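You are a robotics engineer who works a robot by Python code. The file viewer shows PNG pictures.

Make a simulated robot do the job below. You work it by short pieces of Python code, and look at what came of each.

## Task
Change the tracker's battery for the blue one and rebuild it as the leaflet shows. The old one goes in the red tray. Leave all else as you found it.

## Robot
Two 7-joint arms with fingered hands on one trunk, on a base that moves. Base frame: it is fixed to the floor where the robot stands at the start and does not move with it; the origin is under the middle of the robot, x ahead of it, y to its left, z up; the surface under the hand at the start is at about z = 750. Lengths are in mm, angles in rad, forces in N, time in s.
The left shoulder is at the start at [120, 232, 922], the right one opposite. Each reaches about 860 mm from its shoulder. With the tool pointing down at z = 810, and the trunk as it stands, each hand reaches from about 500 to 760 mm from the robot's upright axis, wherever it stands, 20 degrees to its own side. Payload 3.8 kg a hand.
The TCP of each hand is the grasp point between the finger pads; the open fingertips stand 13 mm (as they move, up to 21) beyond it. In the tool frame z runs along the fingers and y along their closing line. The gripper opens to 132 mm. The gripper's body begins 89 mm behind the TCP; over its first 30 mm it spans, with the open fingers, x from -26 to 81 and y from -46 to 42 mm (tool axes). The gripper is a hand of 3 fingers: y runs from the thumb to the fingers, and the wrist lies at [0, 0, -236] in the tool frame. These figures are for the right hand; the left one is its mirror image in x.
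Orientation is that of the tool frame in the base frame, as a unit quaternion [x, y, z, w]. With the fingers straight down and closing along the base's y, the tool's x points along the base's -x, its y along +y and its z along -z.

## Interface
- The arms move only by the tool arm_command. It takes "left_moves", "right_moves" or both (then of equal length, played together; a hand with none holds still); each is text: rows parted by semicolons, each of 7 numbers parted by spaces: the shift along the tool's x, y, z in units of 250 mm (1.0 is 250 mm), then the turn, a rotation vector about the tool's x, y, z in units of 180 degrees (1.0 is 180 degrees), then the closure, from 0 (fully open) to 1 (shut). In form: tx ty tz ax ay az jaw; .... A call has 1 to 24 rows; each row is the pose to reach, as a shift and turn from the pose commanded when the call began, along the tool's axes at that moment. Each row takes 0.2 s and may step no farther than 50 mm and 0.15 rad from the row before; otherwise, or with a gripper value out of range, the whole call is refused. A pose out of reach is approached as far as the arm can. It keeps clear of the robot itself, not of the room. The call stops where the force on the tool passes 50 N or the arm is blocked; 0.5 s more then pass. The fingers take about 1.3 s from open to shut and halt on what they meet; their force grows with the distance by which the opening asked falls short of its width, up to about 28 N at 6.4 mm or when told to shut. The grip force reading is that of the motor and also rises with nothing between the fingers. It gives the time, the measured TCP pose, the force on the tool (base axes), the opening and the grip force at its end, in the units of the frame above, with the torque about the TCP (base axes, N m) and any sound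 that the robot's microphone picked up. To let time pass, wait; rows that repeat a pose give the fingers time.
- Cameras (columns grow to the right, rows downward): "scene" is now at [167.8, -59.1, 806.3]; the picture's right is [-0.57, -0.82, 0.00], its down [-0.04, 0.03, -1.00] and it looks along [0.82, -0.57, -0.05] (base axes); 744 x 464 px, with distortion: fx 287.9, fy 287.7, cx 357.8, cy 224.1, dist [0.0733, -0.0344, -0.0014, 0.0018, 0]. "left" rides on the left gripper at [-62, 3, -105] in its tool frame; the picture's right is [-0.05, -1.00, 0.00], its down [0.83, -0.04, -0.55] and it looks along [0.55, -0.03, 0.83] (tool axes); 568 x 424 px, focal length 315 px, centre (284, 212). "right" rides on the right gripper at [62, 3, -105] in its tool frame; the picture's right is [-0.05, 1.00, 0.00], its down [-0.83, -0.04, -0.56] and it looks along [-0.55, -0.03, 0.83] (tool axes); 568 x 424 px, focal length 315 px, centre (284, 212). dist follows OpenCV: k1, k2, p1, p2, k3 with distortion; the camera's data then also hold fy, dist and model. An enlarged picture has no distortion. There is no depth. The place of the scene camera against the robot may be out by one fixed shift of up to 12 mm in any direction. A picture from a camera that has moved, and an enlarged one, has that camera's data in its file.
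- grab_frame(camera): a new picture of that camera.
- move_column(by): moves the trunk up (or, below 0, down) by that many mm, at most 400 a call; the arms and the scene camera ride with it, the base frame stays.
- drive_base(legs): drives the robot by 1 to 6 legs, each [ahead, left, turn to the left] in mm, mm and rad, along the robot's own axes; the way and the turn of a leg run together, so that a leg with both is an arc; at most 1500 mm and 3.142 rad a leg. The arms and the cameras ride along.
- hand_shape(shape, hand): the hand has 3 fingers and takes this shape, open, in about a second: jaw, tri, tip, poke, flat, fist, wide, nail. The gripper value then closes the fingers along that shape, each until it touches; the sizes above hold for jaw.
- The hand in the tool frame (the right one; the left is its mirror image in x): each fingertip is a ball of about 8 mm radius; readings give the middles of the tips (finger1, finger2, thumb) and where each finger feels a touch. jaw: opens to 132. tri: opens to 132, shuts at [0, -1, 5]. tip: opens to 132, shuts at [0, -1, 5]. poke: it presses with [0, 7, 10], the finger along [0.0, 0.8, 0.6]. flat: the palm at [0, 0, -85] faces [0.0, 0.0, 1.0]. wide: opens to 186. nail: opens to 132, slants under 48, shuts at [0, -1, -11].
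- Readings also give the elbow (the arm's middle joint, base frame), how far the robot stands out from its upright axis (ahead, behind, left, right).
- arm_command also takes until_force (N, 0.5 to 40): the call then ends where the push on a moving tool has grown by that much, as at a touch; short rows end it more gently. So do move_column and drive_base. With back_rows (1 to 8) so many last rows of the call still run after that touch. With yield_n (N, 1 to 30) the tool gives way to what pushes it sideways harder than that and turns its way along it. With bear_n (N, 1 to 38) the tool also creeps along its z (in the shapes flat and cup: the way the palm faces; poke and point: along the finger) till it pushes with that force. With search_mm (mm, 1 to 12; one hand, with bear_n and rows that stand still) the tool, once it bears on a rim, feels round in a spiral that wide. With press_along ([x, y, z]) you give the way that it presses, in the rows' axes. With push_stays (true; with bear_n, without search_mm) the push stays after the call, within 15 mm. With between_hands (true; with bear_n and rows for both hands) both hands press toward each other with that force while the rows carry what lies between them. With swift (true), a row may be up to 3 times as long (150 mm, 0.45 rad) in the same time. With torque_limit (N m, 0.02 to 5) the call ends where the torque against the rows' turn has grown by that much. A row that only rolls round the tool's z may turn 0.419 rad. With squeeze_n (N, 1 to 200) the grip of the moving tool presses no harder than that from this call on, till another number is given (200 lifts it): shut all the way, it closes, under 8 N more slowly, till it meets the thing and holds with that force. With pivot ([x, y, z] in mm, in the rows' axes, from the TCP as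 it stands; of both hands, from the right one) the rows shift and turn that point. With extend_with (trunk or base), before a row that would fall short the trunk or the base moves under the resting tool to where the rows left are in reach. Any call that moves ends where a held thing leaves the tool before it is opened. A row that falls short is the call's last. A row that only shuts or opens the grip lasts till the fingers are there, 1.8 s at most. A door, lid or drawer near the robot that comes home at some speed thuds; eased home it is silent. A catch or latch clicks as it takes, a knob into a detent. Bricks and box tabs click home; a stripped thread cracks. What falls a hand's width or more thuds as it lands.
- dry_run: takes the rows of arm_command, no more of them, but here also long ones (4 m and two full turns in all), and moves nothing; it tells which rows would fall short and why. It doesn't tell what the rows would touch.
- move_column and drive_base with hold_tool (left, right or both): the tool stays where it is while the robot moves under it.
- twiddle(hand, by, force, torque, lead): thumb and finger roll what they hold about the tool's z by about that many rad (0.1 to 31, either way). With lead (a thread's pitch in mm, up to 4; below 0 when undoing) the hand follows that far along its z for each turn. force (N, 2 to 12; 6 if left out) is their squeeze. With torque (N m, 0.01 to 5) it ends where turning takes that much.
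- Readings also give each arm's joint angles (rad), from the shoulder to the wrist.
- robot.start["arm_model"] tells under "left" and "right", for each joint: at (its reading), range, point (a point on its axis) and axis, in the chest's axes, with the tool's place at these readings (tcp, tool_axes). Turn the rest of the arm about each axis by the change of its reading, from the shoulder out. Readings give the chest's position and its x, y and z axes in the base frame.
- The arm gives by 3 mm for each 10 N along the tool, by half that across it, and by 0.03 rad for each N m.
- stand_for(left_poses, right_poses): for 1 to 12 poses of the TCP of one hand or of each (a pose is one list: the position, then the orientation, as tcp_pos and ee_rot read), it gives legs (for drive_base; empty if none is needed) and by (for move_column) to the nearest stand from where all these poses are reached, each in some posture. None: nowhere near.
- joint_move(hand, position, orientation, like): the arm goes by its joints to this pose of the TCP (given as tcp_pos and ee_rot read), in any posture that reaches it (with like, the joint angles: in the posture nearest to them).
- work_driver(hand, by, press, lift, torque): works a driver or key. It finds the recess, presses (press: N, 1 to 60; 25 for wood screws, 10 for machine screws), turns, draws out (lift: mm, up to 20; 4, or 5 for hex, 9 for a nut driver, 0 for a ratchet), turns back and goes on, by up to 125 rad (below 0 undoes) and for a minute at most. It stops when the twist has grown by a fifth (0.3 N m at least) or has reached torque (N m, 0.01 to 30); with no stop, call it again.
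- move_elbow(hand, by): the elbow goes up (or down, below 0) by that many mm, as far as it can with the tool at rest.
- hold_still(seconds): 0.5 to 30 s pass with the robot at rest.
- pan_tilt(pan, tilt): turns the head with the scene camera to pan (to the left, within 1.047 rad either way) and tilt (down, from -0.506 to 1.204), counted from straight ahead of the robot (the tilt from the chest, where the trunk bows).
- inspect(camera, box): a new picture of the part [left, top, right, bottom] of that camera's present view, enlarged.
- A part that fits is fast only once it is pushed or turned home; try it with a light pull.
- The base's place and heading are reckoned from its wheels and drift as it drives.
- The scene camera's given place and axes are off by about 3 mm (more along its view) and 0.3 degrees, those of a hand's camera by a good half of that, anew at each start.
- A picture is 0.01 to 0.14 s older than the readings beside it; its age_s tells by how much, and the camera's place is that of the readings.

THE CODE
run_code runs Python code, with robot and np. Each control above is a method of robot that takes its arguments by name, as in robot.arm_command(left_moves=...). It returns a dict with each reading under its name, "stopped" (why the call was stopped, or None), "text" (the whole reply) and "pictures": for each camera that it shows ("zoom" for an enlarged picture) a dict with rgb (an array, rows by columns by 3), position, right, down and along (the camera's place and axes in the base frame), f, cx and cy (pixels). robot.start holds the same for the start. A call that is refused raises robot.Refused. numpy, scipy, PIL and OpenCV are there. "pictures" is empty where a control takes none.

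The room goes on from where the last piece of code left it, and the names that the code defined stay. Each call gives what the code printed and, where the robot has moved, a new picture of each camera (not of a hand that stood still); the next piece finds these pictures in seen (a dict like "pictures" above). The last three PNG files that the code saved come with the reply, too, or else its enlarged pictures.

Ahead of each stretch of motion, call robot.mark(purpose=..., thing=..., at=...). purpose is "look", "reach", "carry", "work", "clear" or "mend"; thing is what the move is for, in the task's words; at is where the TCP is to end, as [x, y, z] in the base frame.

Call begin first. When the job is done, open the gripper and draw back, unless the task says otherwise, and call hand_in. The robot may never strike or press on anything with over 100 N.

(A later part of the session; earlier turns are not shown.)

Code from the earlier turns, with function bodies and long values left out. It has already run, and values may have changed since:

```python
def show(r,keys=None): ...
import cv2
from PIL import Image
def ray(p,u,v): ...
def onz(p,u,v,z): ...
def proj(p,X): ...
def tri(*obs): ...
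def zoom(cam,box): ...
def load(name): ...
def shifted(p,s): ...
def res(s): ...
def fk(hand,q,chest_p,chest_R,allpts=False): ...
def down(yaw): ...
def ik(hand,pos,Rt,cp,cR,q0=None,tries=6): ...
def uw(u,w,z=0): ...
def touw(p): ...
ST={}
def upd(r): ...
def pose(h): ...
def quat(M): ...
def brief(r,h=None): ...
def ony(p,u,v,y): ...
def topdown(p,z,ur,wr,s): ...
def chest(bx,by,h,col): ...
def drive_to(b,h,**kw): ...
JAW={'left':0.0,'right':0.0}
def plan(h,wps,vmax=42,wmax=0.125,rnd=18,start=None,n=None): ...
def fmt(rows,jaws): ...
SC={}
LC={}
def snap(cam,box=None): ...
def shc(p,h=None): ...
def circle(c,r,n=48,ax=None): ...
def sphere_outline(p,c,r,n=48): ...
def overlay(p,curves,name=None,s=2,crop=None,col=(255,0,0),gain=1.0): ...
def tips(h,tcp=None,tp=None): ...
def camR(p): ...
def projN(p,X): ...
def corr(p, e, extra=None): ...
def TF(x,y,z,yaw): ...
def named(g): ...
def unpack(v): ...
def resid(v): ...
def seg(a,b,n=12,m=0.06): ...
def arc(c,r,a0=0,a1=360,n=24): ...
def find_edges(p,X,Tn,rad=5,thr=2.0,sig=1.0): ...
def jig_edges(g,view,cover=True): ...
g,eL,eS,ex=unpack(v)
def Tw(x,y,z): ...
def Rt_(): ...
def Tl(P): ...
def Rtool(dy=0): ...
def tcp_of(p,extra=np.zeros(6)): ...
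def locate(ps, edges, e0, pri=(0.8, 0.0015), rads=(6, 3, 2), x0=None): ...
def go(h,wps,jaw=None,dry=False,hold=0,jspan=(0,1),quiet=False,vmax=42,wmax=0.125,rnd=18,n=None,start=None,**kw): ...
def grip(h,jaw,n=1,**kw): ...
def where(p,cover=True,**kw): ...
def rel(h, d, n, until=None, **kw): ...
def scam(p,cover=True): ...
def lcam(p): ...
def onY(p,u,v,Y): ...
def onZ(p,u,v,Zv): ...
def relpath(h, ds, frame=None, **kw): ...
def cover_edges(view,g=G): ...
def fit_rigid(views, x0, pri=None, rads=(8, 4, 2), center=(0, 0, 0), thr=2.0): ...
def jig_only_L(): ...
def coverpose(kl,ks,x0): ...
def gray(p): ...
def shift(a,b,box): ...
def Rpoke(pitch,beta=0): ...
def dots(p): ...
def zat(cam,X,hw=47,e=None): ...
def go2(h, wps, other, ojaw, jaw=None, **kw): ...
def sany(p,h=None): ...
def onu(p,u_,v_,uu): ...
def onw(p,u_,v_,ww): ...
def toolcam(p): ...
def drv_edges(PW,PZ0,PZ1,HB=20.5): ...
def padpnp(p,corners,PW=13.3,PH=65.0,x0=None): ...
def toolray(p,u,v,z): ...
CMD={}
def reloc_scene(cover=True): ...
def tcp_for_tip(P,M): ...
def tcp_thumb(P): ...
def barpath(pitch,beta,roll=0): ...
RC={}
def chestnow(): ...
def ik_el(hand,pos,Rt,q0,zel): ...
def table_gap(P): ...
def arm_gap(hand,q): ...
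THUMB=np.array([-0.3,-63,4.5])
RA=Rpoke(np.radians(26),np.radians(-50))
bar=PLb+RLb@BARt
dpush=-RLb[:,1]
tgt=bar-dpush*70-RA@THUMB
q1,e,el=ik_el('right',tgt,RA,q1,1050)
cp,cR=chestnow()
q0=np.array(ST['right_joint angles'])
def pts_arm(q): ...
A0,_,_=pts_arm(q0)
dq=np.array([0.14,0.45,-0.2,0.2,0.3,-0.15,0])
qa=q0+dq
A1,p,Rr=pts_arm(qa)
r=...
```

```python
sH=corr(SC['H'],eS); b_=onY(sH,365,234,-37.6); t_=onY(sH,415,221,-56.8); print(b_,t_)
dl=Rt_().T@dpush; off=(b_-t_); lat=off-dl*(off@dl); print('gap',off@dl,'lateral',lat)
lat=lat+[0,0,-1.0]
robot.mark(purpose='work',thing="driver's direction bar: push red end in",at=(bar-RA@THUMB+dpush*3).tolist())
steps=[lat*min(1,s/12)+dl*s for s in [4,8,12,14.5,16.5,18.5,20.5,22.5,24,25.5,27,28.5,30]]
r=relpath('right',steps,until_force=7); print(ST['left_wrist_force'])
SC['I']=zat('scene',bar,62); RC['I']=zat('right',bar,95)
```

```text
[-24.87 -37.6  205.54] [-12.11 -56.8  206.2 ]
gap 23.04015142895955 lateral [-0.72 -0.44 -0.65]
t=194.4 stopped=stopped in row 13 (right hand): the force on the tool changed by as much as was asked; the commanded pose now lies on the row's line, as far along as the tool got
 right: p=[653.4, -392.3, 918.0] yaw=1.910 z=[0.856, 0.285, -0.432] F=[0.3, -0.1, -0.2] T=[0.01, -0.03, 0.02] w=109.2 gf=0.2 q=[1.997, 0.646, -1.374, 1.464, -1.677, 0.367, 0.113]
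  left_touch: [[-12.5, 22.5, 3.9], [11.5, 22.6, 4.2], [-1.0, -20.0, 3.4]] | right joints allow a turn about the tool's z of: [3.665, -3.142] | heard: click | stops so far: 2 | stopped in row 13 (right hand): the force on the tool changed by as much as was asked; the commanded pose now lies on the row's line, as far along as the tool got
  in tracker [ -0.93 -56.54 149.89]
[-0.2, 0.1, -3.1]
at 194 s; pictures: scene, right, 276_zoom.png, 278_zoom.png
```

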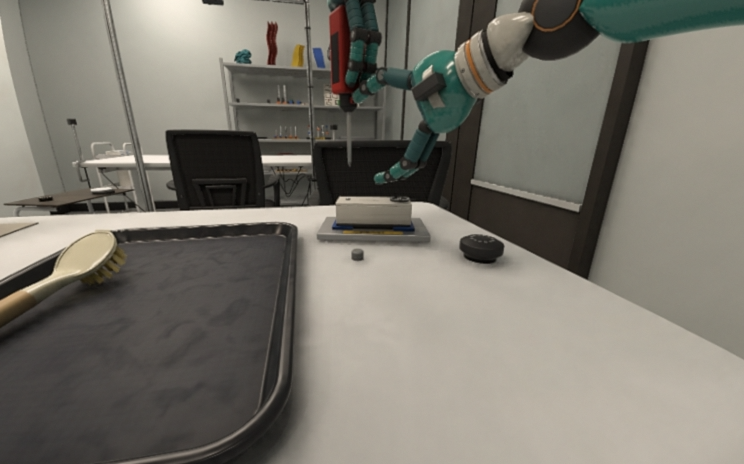

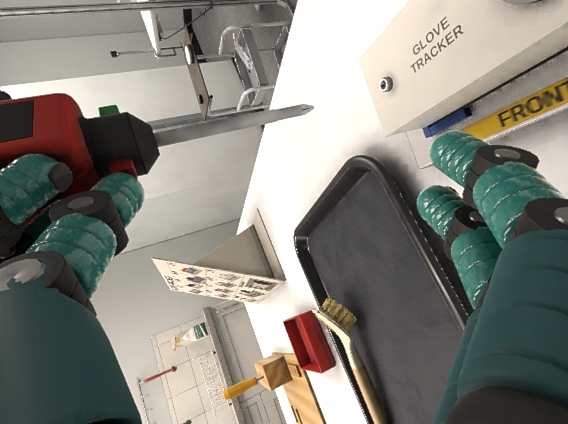

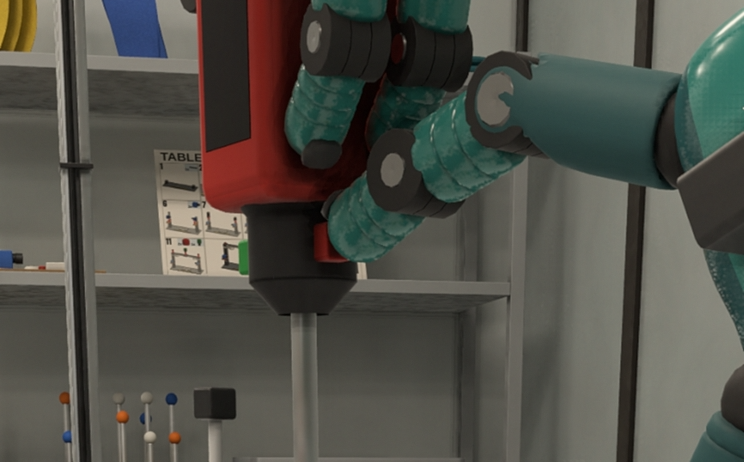

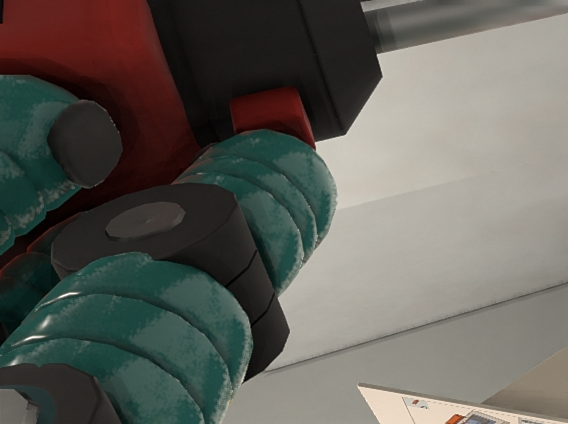

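```python
def jmove(h,pos,Rm,zel,qguess=None,check=True,dry=False):
    q0=np.array(ST[h+'_joint angles']); q1,e,el=ik_el(h,np.array(pos,float),Rm,q0 if qguess is None else qguess,zel); print('q',q1,'err',round(e,2),'elbow',el)
    cp,cR=chestnow()
    for t in (0.1,0.25,0.5,0.75,1):
        gq,p,el=arm_gap(h,q0+(q1-q0)*t)
        if check: print('  ',t,'gap',round(gq),'tcp T',Tl(p),'uw',touw(p))
    if dry or e>1: return None
    r=upd(robot.joint_move(hand=h,position=[float(x) for x in pos],orientation=quat(Rm),like=q1.tolist())); brief(r,h)
    CMD[h]=(np.array(pos,float),Rm) if r['stopped'] is None else None; return r
robot.mark(purpose='clear',thing="driver's direction bar",at=Tw(370,-380,200).tolist())
r=relpath('right',[dl*-s for s in (6,18,34,48,56)])
RWAIT=Rpoke(np.radians(50),np.radians(-50))
r=jmove('right',Tw(370,-370,190),RWAIT,1080)
robot.mark(purpose='reach',thing='left screw',at=Tw(-44,0,200).tolist())
r=go('left',[(Tw(-44,0.5,200),Rtool())])
LC['J'],_=snap('left',[200,0,380,135]); LC['J2'],_=snap('left',[236,60,331,131]); SC['J']=zat('scene',Tw(-10,0,45),62); cur=where(LC['J'])
```

```text
t=195.8 stopped=None
 right: p=[599.8, -390.1, 918.5] yaw=1.889 z=[0.852, 0.283, -0.441] F=[1.1, 1.0, -0.8] T=[0.01, 0.0, -0.04] w=109.3 gf=0.0 q=[1.95, 0.803, -1.346, 1.719, -1.899, 0.401, 0.349]
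  left_touch: [[-11.5, 21.7, 4.6], [11.2, 22.1, 5.5], [-0.1, -19.6, 4.1]] | right joints allow a turn about the tool's z of: [3.665, -4.538] | stops so far: 2
  in tracker [  25.29 -103.35  150.39]
q [ 2.97  2.05 -2.29  2.15 -0.96  1.07 -0.67] err 0.13 elbow [-231.51 -487.99 1112.55]
   0.1 gap 295 tcp T [  87.39 -103.22  152.95] uw [-243.45  677.44  921.06]
   0.25 gap 334 tcp T [ 182.5  -115.69  164.74] uw [-333.09  643.29  932.86]
   0.5 gap 394 tcp T [ 319.51 -179.18  190.65] uw [-451.67  549.81  958.77]
   0.75 gap 426 tcp T [ 387.96 -276.94  197.9 ] uw [-495.63  438.85  966.02]
   1 gap 415 tcp T [ 370.02 -370.08  189.98] uw [-456.61  352.4   958.1 ]
t=198.9 stopped=None
 right: p=[190.4, -543.5, 958.8] yaw=1.888 z=[0.61, 0.201, -0.766] F=[0.2, 0.3, 0.1] T=[-0.01, -0.01, 0.01] w=109.3 gf=0.0 q=[2.723, 2.035, -2.047, 2.159, -0.918, 1.049, -0.691]
  left_touch: [[-11.9, 22.2, 4.9], [10.7, 21.9, 5.2], [0.4, -20.5, 4.0]] | stops so far: 2
t=200.7 stopped=None
 left: p=[729.3, -384.5, 968.5] yaw=1.019 z=[0.006, 0.001, -1.0] F=[0.9, -0.2, -3.4] T=[0.01, -0.02, 0.03] w=36.3 gf=28.0 q=[2.192, 1.004, -1.286, 0.969, -1.463, 1.813, 0.813]
  left_touch: [[-12.7, 22.6, 5.3], [11.7, 21.4, 4.5], [-0.4, -20.6, 3.5]] | left joints allow a turn about the tool's z of: [3.665, -2.094] | stops so far: 2
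  err [4.74 1.02 0.39] [0.0012, -0.0062, 0.0003] in tracker [-47.35   4.01 200.39] tips [[-12.1, 26.1, 4.5], [12.9, 26.7, 4.9], [-0.1, -26.1, 3.7]] chest z 1043.9
PnP tcp [-46.27   2.43 198.87] rot [0.0072, 0.0045, 0.0033] | cam-read [-46.68   2.12 199.7 ] | read [-47.35   4.01 200.39] | n 107 rms 0.61
at 201 s; pictures: scene, right, left, 283_zoom.png, 284_zoom.png, 286_zoom.png
```

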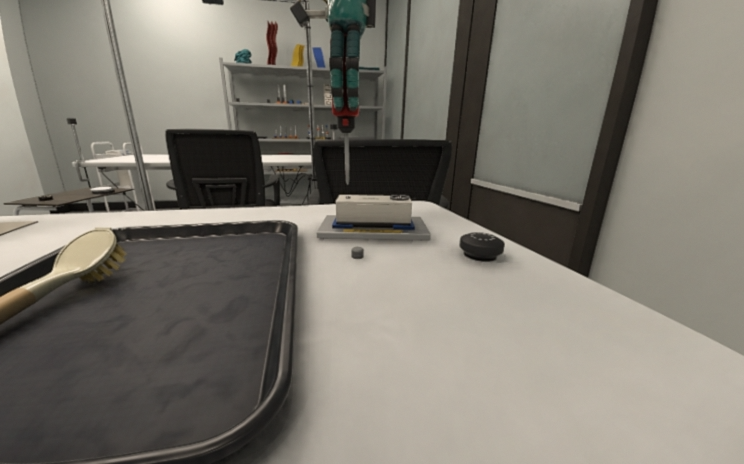

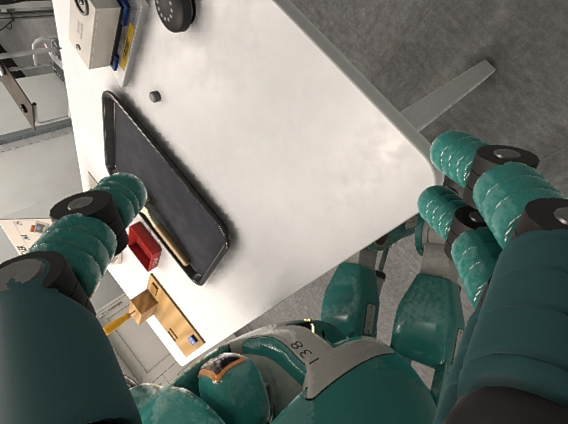

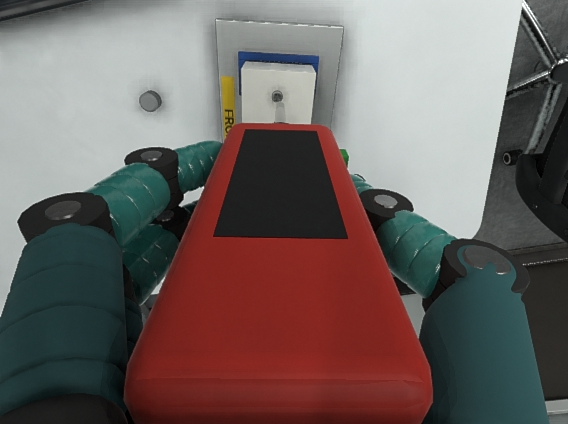

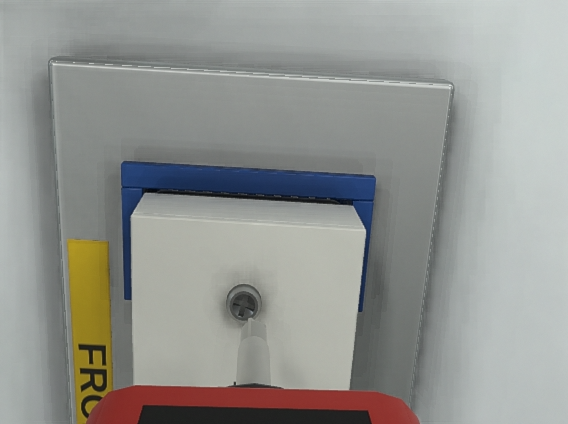

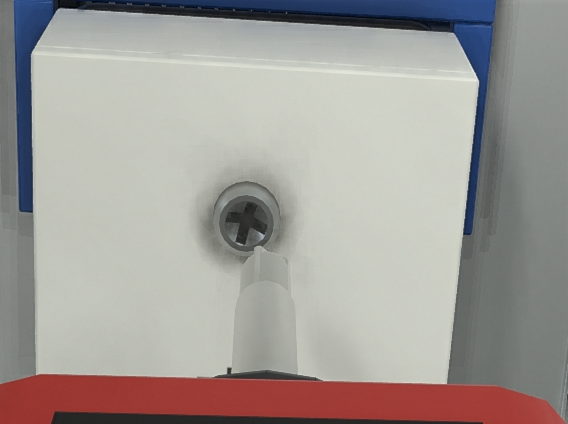

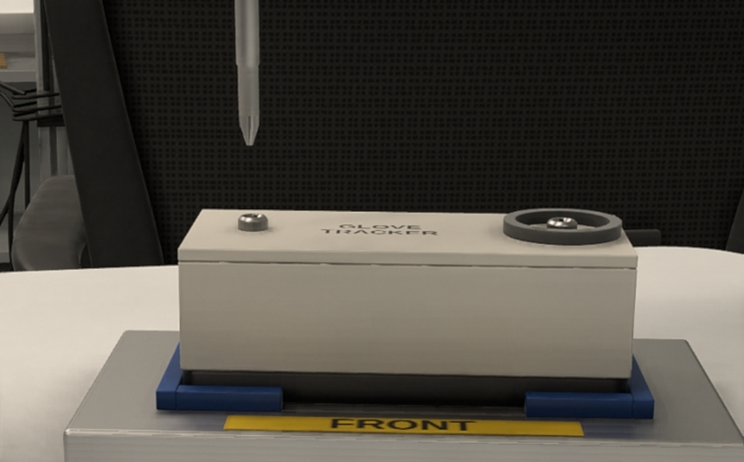

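```python
def measure_tip(kl2,kl,ks,uvl,uvs,cur):
    LC[kl2]['x']=LC[kl]['x']; s_=scam(SC[ks]); l_=lcam(LC[kl2])
    Xt,e=tri((l_,*uvl),(s_,*uvs)); t=cur[1].T@(Xt-cur[0]); print('tip',Tl(Xt),np.round(e,2),'TIP',t); return t,l_,s_
TIP,l_,s_=measure_tip('J2','J','J',(263,251),(249,145),cur)
print('screw',onZ(l_,246,223,49.3),onY(s_,253,217,0))
r=go('left',[(tcp_for_tip(Tw(-45.5,0.0,54.5),Rtool()),Rtool())],start=cur,vmax=10)
LC['K'],_=snap('left',[236,60,331,131]); SC['K']=zat('scene',Tw(-10,0,45),62)
def side(k): 
    Image.fromarray(np.hstack([LC[k]['rgb'],SC[k]['rgb'][:424]])).save('ov.png')
side('K')
```

```text
scene fit [-0.09  0.04  0.03] 154 0.78
tip [-47.08   1.83  70.06] [0.51 0.51] TIP [ -0.24   1.52 128.81]
screw [-45.65  -0.34  49.3 ] [-45.4    0.    49.15]
t=201.8 stopped=None
 left: p=[726.6, -385.1, 953.1] yaw=1.015 z=[0.001, -0.002, -1.0] F=[0.8, 0.5, -3.1] T=[0.0, -0.01, 0.01] w=36.3 gf=27.8 q=[2.162, 1.014, -1.281, 1.002, -1.457, 1.787, 0.826]
  left_touch: [[-12.0, 21.2, 4.9], [11.4, 22.0, 4.6], [-0.3, -20.5, 4.0]] | left joints allow a turn about the tool's z of: [3.84, -2.094] | stops so far: 2
  err [ 0.51 -0.13  1.68] [-0.0017, -0.001, -0.0042] in tracker [-45.42   2.02 184.99] tips [[-12.1, 26.1, 4.5], [12.9, 26.7, 4.9], [-0.1, -26.1, 3.7]] chest z 1043.9
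at 202 s; pictures: scene, left, ov.png
```

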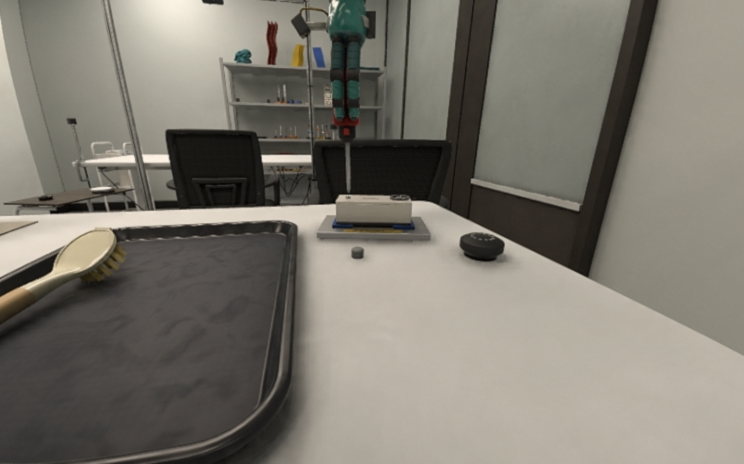

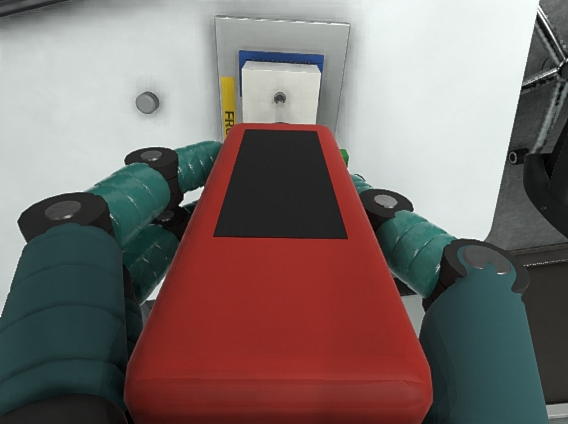

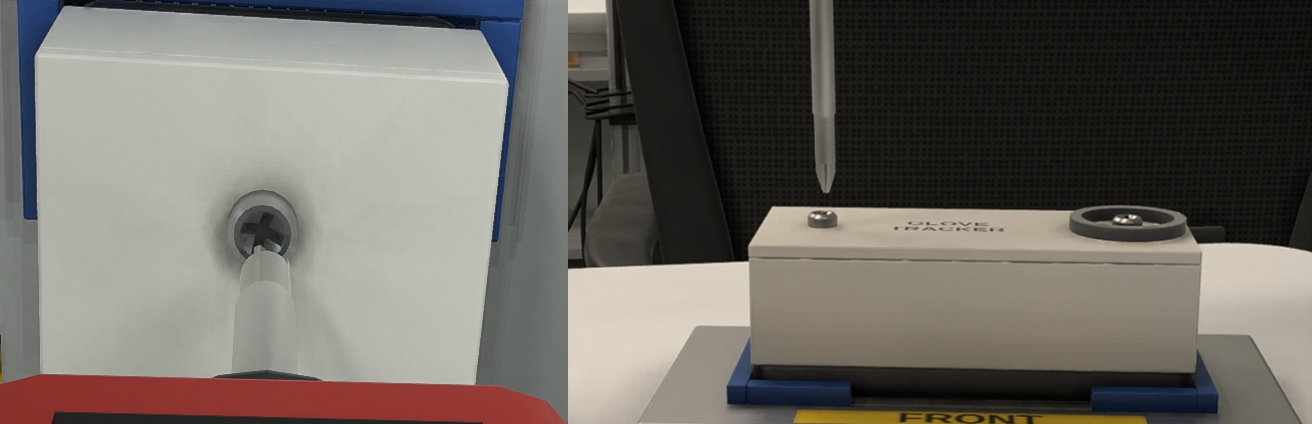

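```python
robot.mark(purpose='work',thing='left screw: undo',at=(pose('left')[0]+[0,0,2]).tolist())
r=upd(robot.work_driver(hand='left',by=-110,press=11,lift=4)); CMD['left']=None; brief(r,'left'); print(Tl(pose('left')[0]))
LC['L'],_=snap('left',[236,60,331,131]); SC['L']=zat('scene',Tw(-10,0,45),62); side('L')
```

```text
t=226.2 stopped=it comes no further out
 left: p=[725.6, -384.9, 944.1] yaw=1.002 z=[0.005, -0.002, -1.0] F=[-0.6, 0.3, -4.2] T=[0.03, -0.02, -0.02] w=36.6 gf=27.8 q=[2.143, 1.021, -1.278, 1.031, -1.464, 1.77, 0.826]
  left_touch: [[-12.1, 22.2, 4.8], [11.6, 21.9, 5.3], [0.4, -20.7, 4.1]] | stops so far: 2 | turned: 0.0 | stopped: it comes no further out
[-45.07   1.07 175.99]
at 226 s; pictures: scene, left, ov.png
```

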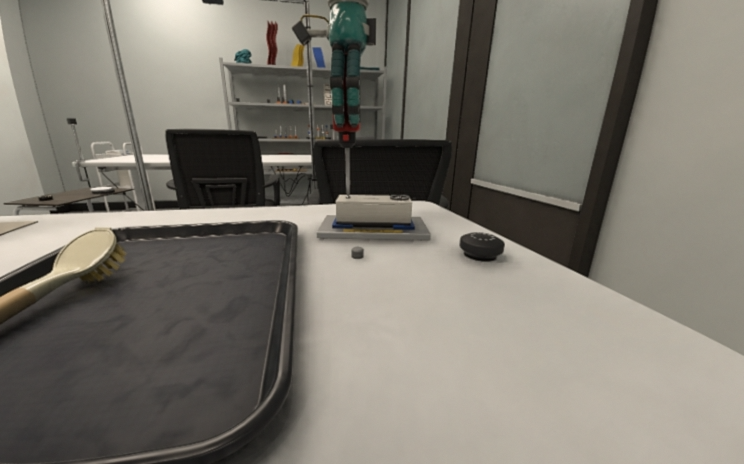

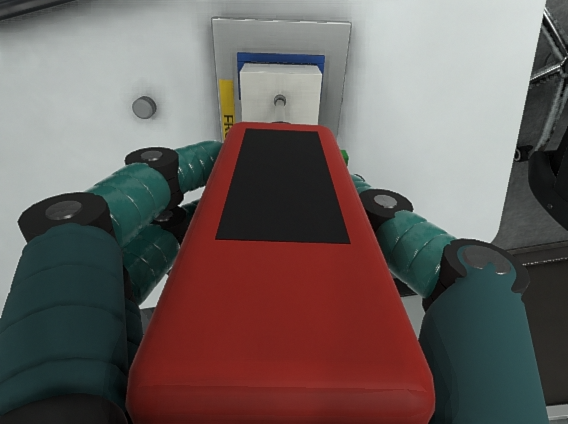

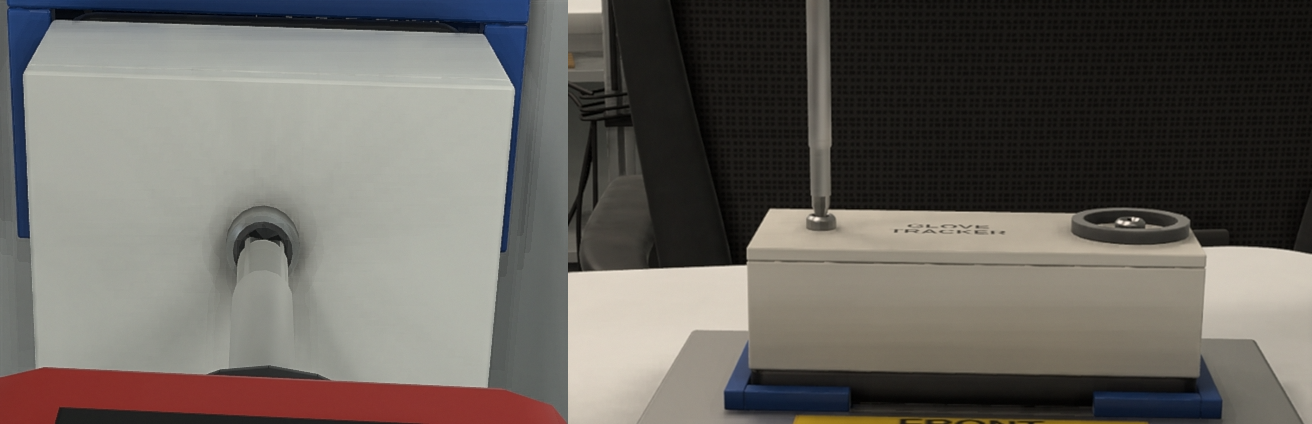

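```python
a,_=snap('left',[262,84,298,112]); b=zat('scene',Tw(-45,0,55),18)
print(r['text'][-400:])
Image.fromarray(np.hstack([a['rgb'],b['rgb'][:424]])).save('ov.png')
Image.fromarray(np.hstack([cv2.resize(LC[k]['rgb'][150:330,190:350],None,fx=2.3,fy=2.3,interpolation=cv2.INTER_CUBIC) for k in 'DEKL'])).save('ov2.png')
```

```text
, -0.691]
right_elbow: [-230.2, -483.4, 1115.2]
trunk travel left (down, up): [-344.0, 138.0]
robot x, y, heading: [113.9, -40.3, -0.894]
stands out: [716.0, 280.0, 437.0, 620.0]
chest position: [145.0, -79.9, 1043.9]
chest axes: [[0.5478, -0.6754, -0.4938], [0.7766, 0.63, -0.0001], [0.3112, -0.3834, 0.8696]]
head pan, tilt: [0.389, 0.3]
stops so far: 2
turned: 0.0
stopped: it comes no further out
at 226 s; pictures: ov.png, ov2.png
```

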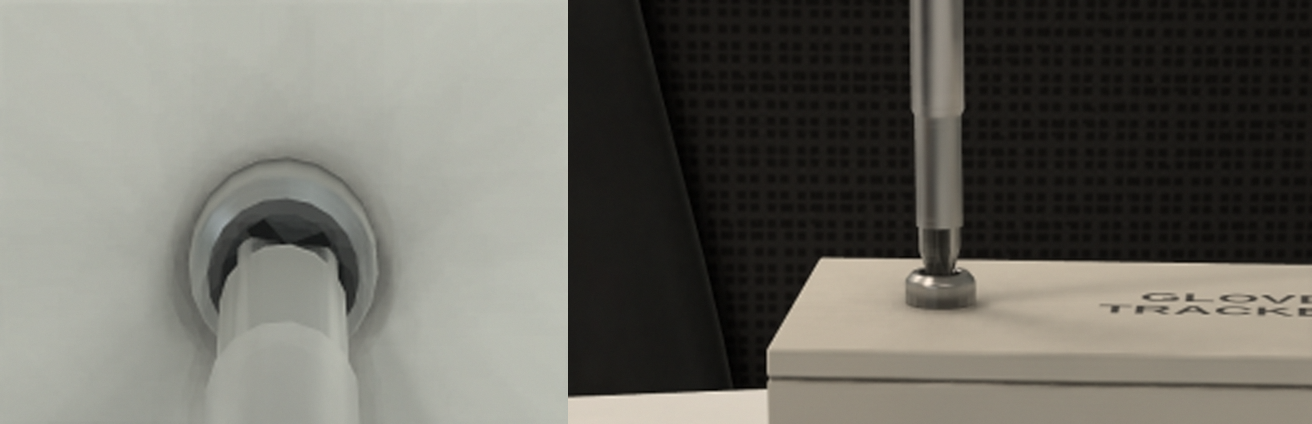

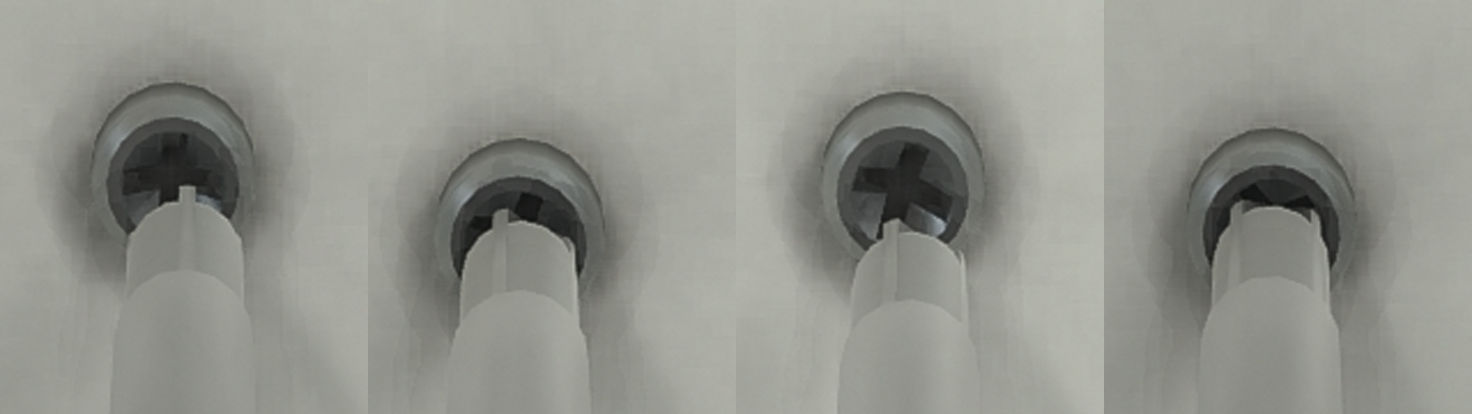

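```python
def bear(h,n,N,d=(0,0,0),**kw):
    rows=[np.r_[np.array(d,float),0,0,0]]*n
    r=upd(robot.arm_command(**{h+'_moves':fmt(rows,[JAW[h]]*n)},bear_n=N,**kw)); CMD[h]=None; brief(r,h); print('  in tracker',Tl(pose(h)[0]),r.get(h+'_mean force')); return r
r=bear('left',6,15,d=(0,0,2))
LC['M'],_=snap('left',[236,60,331,131]); SC['M']=zat('scene',Tw(-10,0,45),62); side('M')
```

```text
t=227.9 stopped=None
 left: p=[724.7, -384.3, 945.0] yaw=0.999 z=[0.009, -0.013, -1.0] F=[0.2, -0.5, 14.1] T=[0.01, 0.03, -0.02] w=36.8 gf=28.0 q=[2.14, 1.028, -1.272, 1.044, -1.466, 1.763, 0.831]
  left_touch: [[-12.3, 22.3, 4.9], [11.7, 21.7, 5.1], [-0.4, -20.5, 4.2]] | left joints allow a turn about the tool's z of: [3.84, -2.094] | stops so far: 2
  in tracker [-45.11  -0.01 176.89] [0.11, -0.06, 13.19]
at 230 s; pictures: scene, ov.png
```

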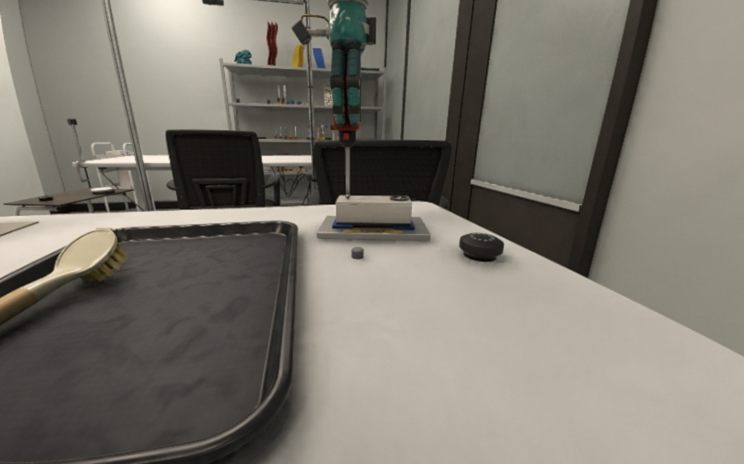

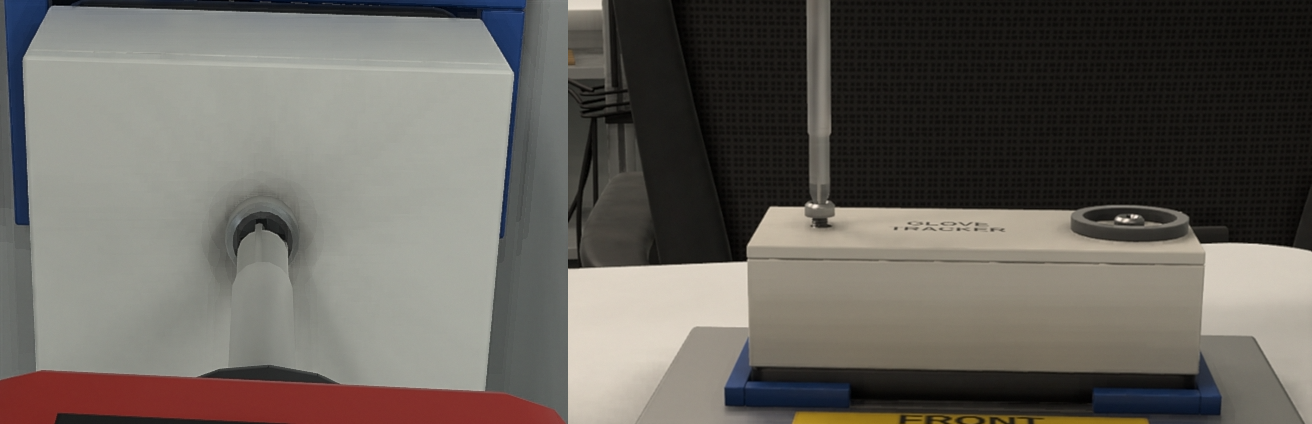

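```python
for k in range(4):
    z0=pose('left')[0][2]
    r=bear('left',5,14.5)
    if pose('left')[0][2]-z0<0.35: break
# ease off so the motor stops
r=rel('left',[0,0,4.2],2)
LC['N'],_=snap('left',[236,60,331,131]); SC['N']=zat('scene',Tw(-10,0,45),62); side('N')
```

```text
t=234.1 stopped=None
 left: p=[723.6, -384.2, 947.0] yaw=0.999 z=[0.009, -0.013, -1.0] F=[-0.2, -1.1, 10.8] T=[-0.02, -0.05, -0.01] w=36.8 gf=27.6 q=[2.143, 1.028, -1.272, 1.042, -1.466, 1.766, 0.831]
  left_touch: [[-11.9, 22.2, 5.0], [12.2, 22.7, 4.6], [0.5, -19.6, 5.1]] | left joints allow a turn about the tool's z of: [3.84, -2.094] | stops so far: 2
  in tracker [-44.62  -1.   178.89] [0.15, -0.15, 12.14]
t=235.6 stopped=None
 left: p=[723.6, -384.2, 947.0] yaw=0.999 z=[0.009, -0.013, -1.0] F=[-0.4, -0.9, 11.5] T=[0.02, 0.0, -0.03] w=36.8 gf=28.0 q=[2.142, 1.028, -1.272, 1.044, -1.466, 1.765, 0.831]
  left_touch: [[-11.5, 21.6, 4.9], [11.9, 21.4, 5.0], [0.1, -19.5, 3.8]] | left joints allow a turn about the tool's z of: [3.84, -2.094] | stops so far: 2
  in tracker [-44.62  -1.   178.89] [-0.02, -0.58, 11.89]
t=236.7 stopped=None
 left: p=[725.0, -385.4, 947.7] yaw=1.002 z=[0.007, -0.008, -1.0] F=[0.8, -0.4, 2.8] T=[-0.02, -0.01, 0.0] w=36.5 gf=28.5 q=[2.145, 1.025, -1.272, 1.037, -1.466, 1.77, 0.827]
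  left_touch: [[-12.4, 21.4, 4.9], [11.5, 20.8, 4.9], [0.2, -20.6, 4.4]] | left joints allow a turn about the tool's z of: [3.84, -2.094] | stops so far: 2
  in tracker [-44.33   0.82 179.59]
at 239 s; pictures: scene, ov.png
```

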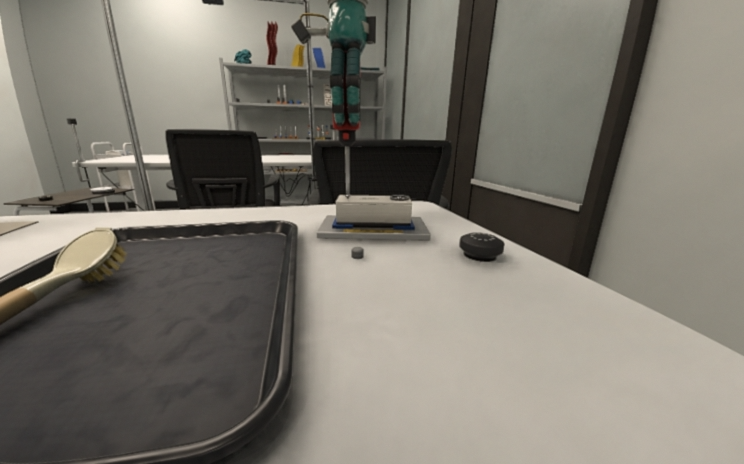

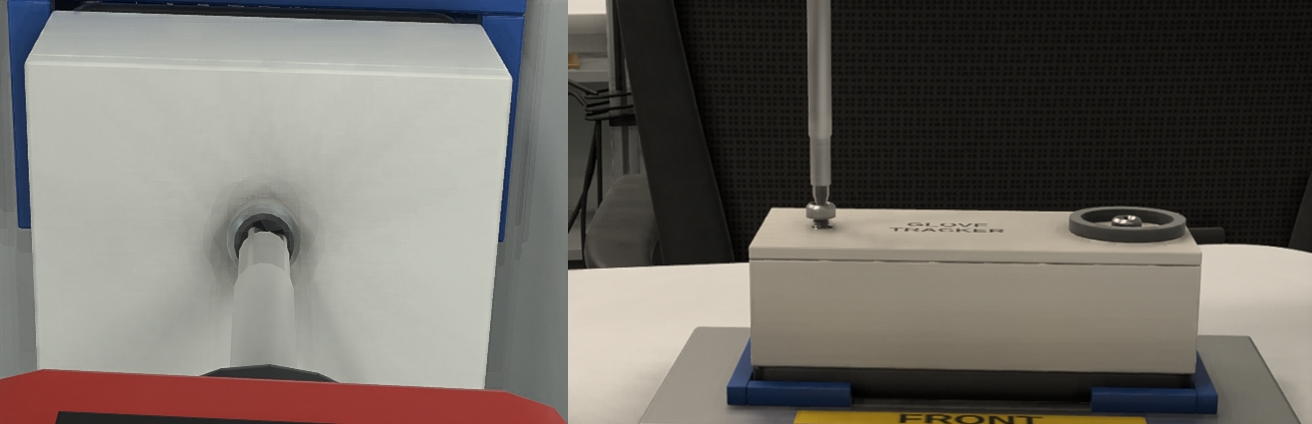

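```python
robot.mark(purpose='work',thing='left screw: check that it is free',at=(pose('left')[0]+[0,0,4]).tolist())
r=rel('left',[0,0,5.5],4)
LC['O'],_=snap('left',[236,60,331,131]); SC['O']=zat('scene',Tw(-10,0,45),62); side('O')
```

```text
t=240.4 stopped=None
 left: p=[724.3, -383.7, 946.1] yaw=1.002 z=[0.005, -0.004, -1.0] F=[0.0, -0.1, -3.3] T=[-0.05, -0.02, 0.01] w=36.5 gf=28.2 q=[2.147, 1.025, -1.272, 1.035, -1.464, 1.777, 0.827]
  left_touch: [[-12.1, 21.9, 5.0], [10.7, 21.8, 5.2], [0.0, -19.5, 4.3]] | left joints allow a turn about the tool's z of: [3.84, -2.094] | stops so far: 2
  in tracker [-45.41  -0.67 177.99]
at 240 s; pictures: scene, ov.png
```

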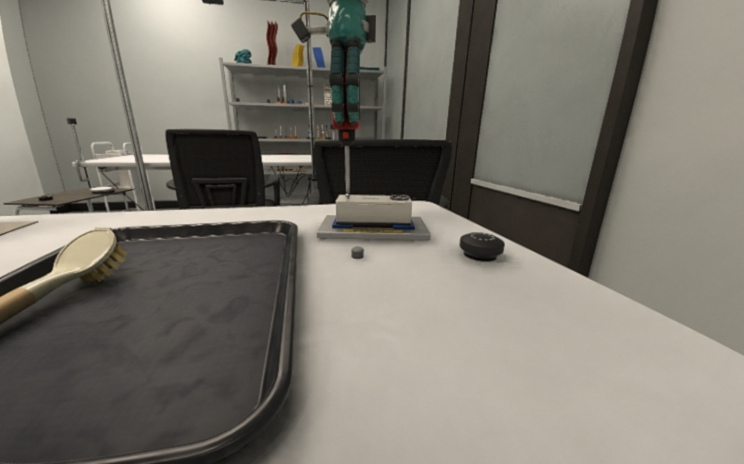

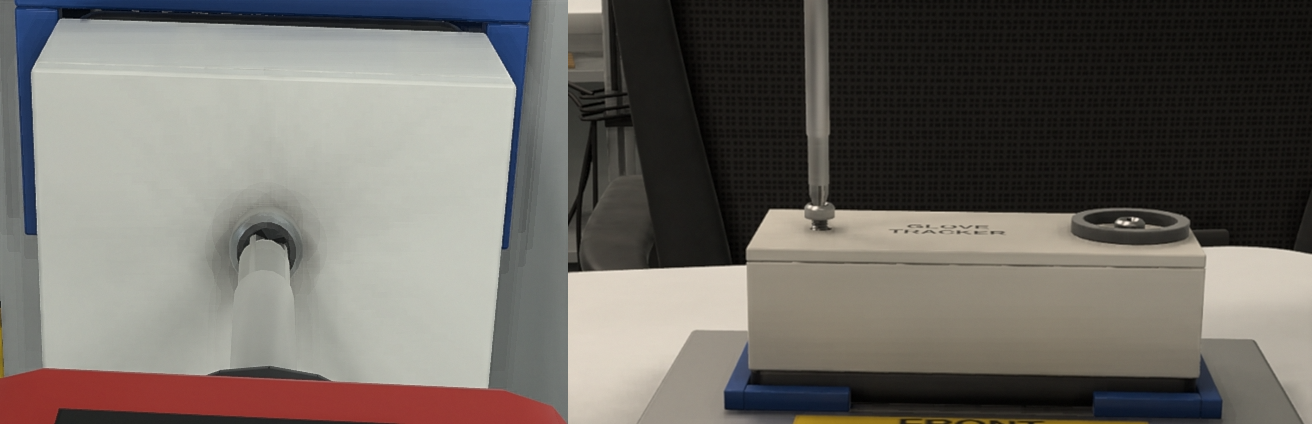

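```python
r=rel('left',[0,0,4],3)
LC['P'],_=snap('left',[236,60,331,131]); SC['P']=zat('scene',Tw(-10,0,45),62); side('P')
```

```text
t=241.5 stopped=None
 left: p=[724.9, -384.6, 952.6] yaw=1.003 z=[0.006, -0.003, -1.0] F=[0.3, 1.0, -2.5] T=[-0.01, 0.03, 0.01] w=36.5 gf=28.1 q=[2.154, 1.023, -1.272, 1.028, -1.464, 1.784, 0.826]
  left_touch: [[-12.1, 22.0, 4.9], [10.2, 22.0, 4.6], [0.8, -20.1, 3.7]] | left joints allow a turn about the tool's z of: [3.84, -2.094] | stops so far: 2
  in tracker [-44.96   0.31 184.49]
at 241 s; pictures: scene, left, ov.png
```

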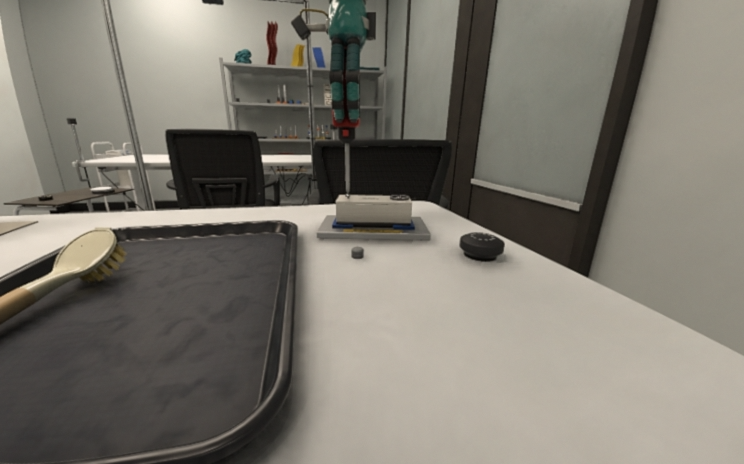

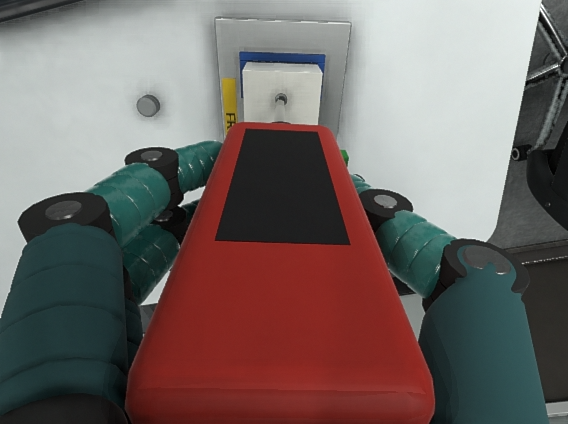

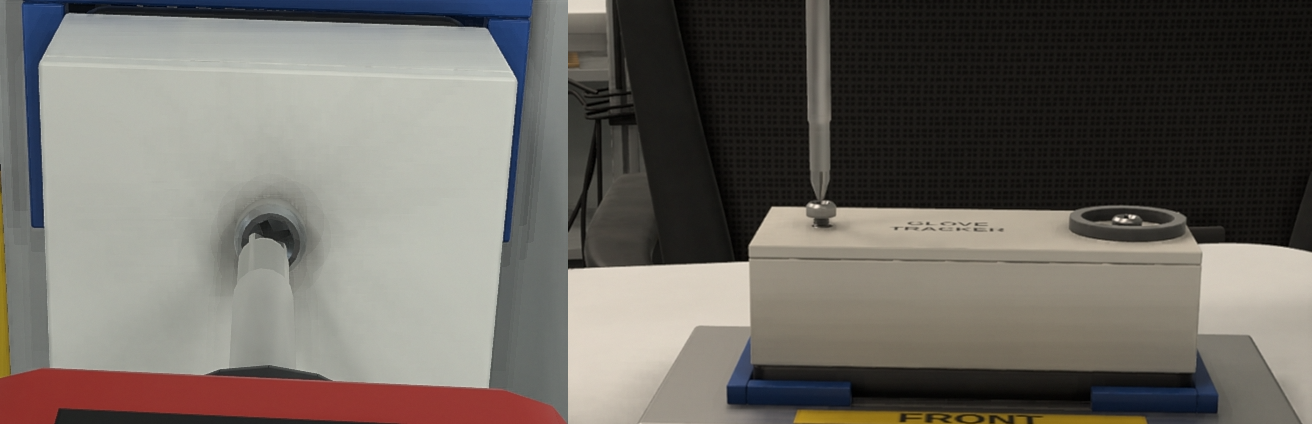

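```python
LC['P0'],_=snap('left',[200,0,380,135]); cur=where(LC['P0'])
LC['P']['x']=LC['P0']['x']; s_=scam(SC['P']); print('head top',onY(s_,821-568,203,0))
t=toolray(LC['P'],262,243,128.8); print(t); TIP=t
robot.mark(purpose='reach',thing='right screw',at=tcp_for_tip(Tw(45.2,0,57),Rtool()).tolist())
r=go('left',[(tcp_for_tip(Tw(-45,0,70),Rtool()),Rtool()),(tcp_for_tip(Tw(40,0,72),Rtool()),Rtool()),(tcp_for_tip(Tw(45.2,0,57),Rtool()),Rtool())],start=cur,vmax=20,rnd=6)
LC['Q'],_=snap('left',[236,60,331,131]); SC['Q']=zat('scene',Tw(10,0,45),62); side('Q')
```

```text
PnP tcp [-44.41  -0.54 182.74] rot [0.0056, 0.0005, -0.0173] | cam-read [-44.9   -0.65 184.54] | read [-44.96   0.31 184.49] | n 105 rms 0.61
scene fit [-0.06  0.12 -0.15] 157 0.81
head top [-45.86   0.    52.52]
[ -1.69   1.74 128.8 ]
t=243.5 stopped=None
 left: p=[678.4, -463.4, 954.4] yaw=1.015 z=[0.005, -0.002, -1.0] F=[0.2, -1.0, -3.1] T=[-0.02, -0.01, 0.02] w=36.5 gf=28.3 q=[2.231, 0.721, -1.295, 0.682, -1.501, 1.787, 0.803]
  left_touch: [[-11.9, 21.7, 4.4], [10.7, 22.3, 4.4], [0.3, -20.2, 4.3]] | left joints allow a turn about the tool's z of: [3.665, -2.094] | stops so far: 2
  err [0.42 0.18 0.49] [-0.0015, -0.0054, -0.0042] in tracker [ 46.52   2.01 186.29] tips [[-12.1, 26.1, 4.5], [12.9, 26.7, 4.9], [0.1, -25.2, 4.2]] chest z 1043.5
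at 244 s; pictures: scene, left, ov.png
```

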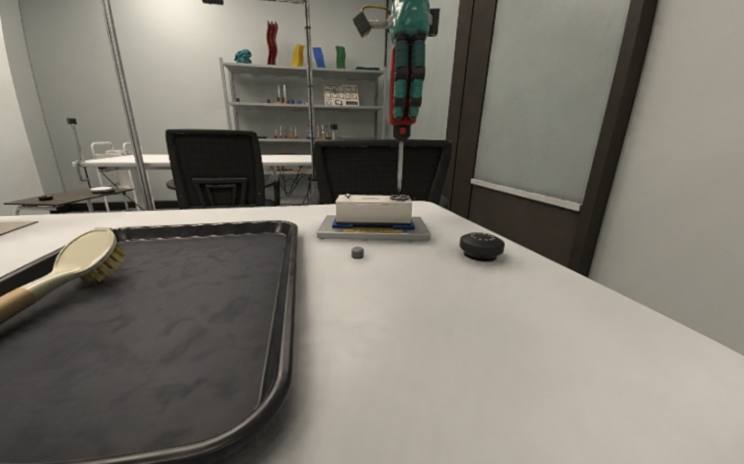

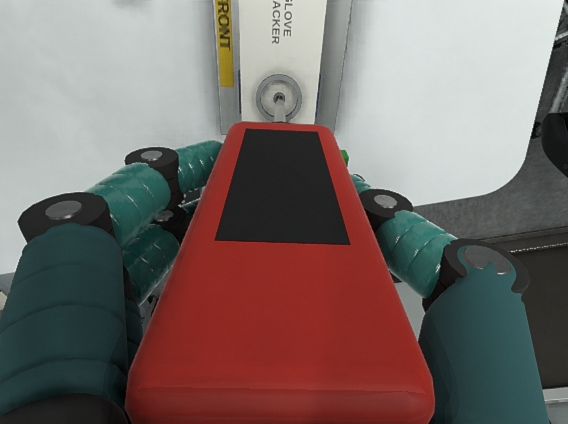

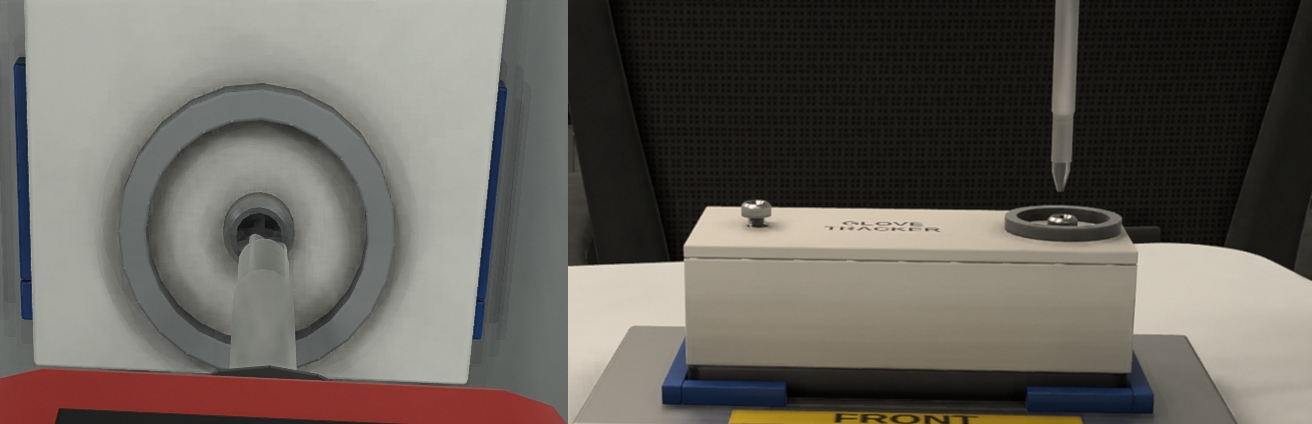

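```python
r=relpath('left',[(0.4,-0.2,-3),(0.7,-0.35,-5.5),(0.7,-0.35,-7.2),(0.7,-0.35,-8.5),(0.7,-0.35,-9.7),(0.7,-0.35,-10.7)],until_force=4)
robot.mark(purpose='work',thing='right screw: undo',at=(pose('left')[0]+[0,0,2]).tolist())
r=bear('left',16,17,d=(0,0,1))
SC['R0']=zat('scene',Tw(10,0,45),62)
r=rel('left',[0,0,6],3)
LC['R'],_=snap('left',[236,60,331,131]); SC['R']=zat('scene',Tw(10,0,45),62); side('R'); Image.fromarray(SC['R0']['rgb']).save('ov2.png')
```

```text
t=245.3 stopped=None
 left: p=[678.7, -463.6, 945.6] yaw=1.015 z=[0.005, -0.002, -1.0] F=[0.8, -0.5, -2.1] T=[-0.04, -0.01, -0.03] w=36.5 gf=27.9 q=[2.213, 0.728, -1.295, 0.71, -1.501, 1.772, 0.817]
  left_touch: [[-12.1, 21.5, 5.1], [10.5, 22.3, 5.5], [-0.6, -20.0, 4.4]] | left joints allow a turn about the tool's z of: [3.665, -2.094] | stops so far: 2
  in tracker [ 46.53   2.37 177.49]
t=248.8 stopped=None
 left: p=[676.6, -464.1, 945.7] yaw=1.015 z=[0.008, -0.007, -1.0] F=[-0.1, 0.8, 13.0] T=[0.1, -0.06, 0.0] w=36.8 gf=28.4 q=[2.213, 0.73, -1.293, 0.716, -1.503, 1.766, 0.819]
  left_touch: [[-11.8, 22.0, 4.9], [12.3, 21.8, 4.7], [0.3, -20.1, 4.3]] | left joints allow a turn about the tool's z of: [3.84, -2.094] | stops so far: 2
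  in tracker [ 48.06   0.84 177.59] [0.18, 0.13, 13.99]
t=251.0 stopped=None
 left: p=[677.1, -463.8, 946.2] yaw=1.015 z=[0.002, -0.003, -1.0] F=[-0.9, -0.2, 4.6] T=[0.01, -0.01, -0.01] w=36.8 gf=27.7 q=[2.215, 0.728, -1.293, 0.709, -1.503, 1.772, 0.817]
  left_touch: [[-12.4, 21.2, 4.8], [11.2, 21.5, 4.6], [0.7, -19.2, 3.5]] | left joints allow a turn about the tool's z of: [3.665, -2.094] | stops so far: 2
  in tracker [ 47.54   1.11 178.09]
at 253 s; pictures: scene, left, ov.png, ov2.png
```

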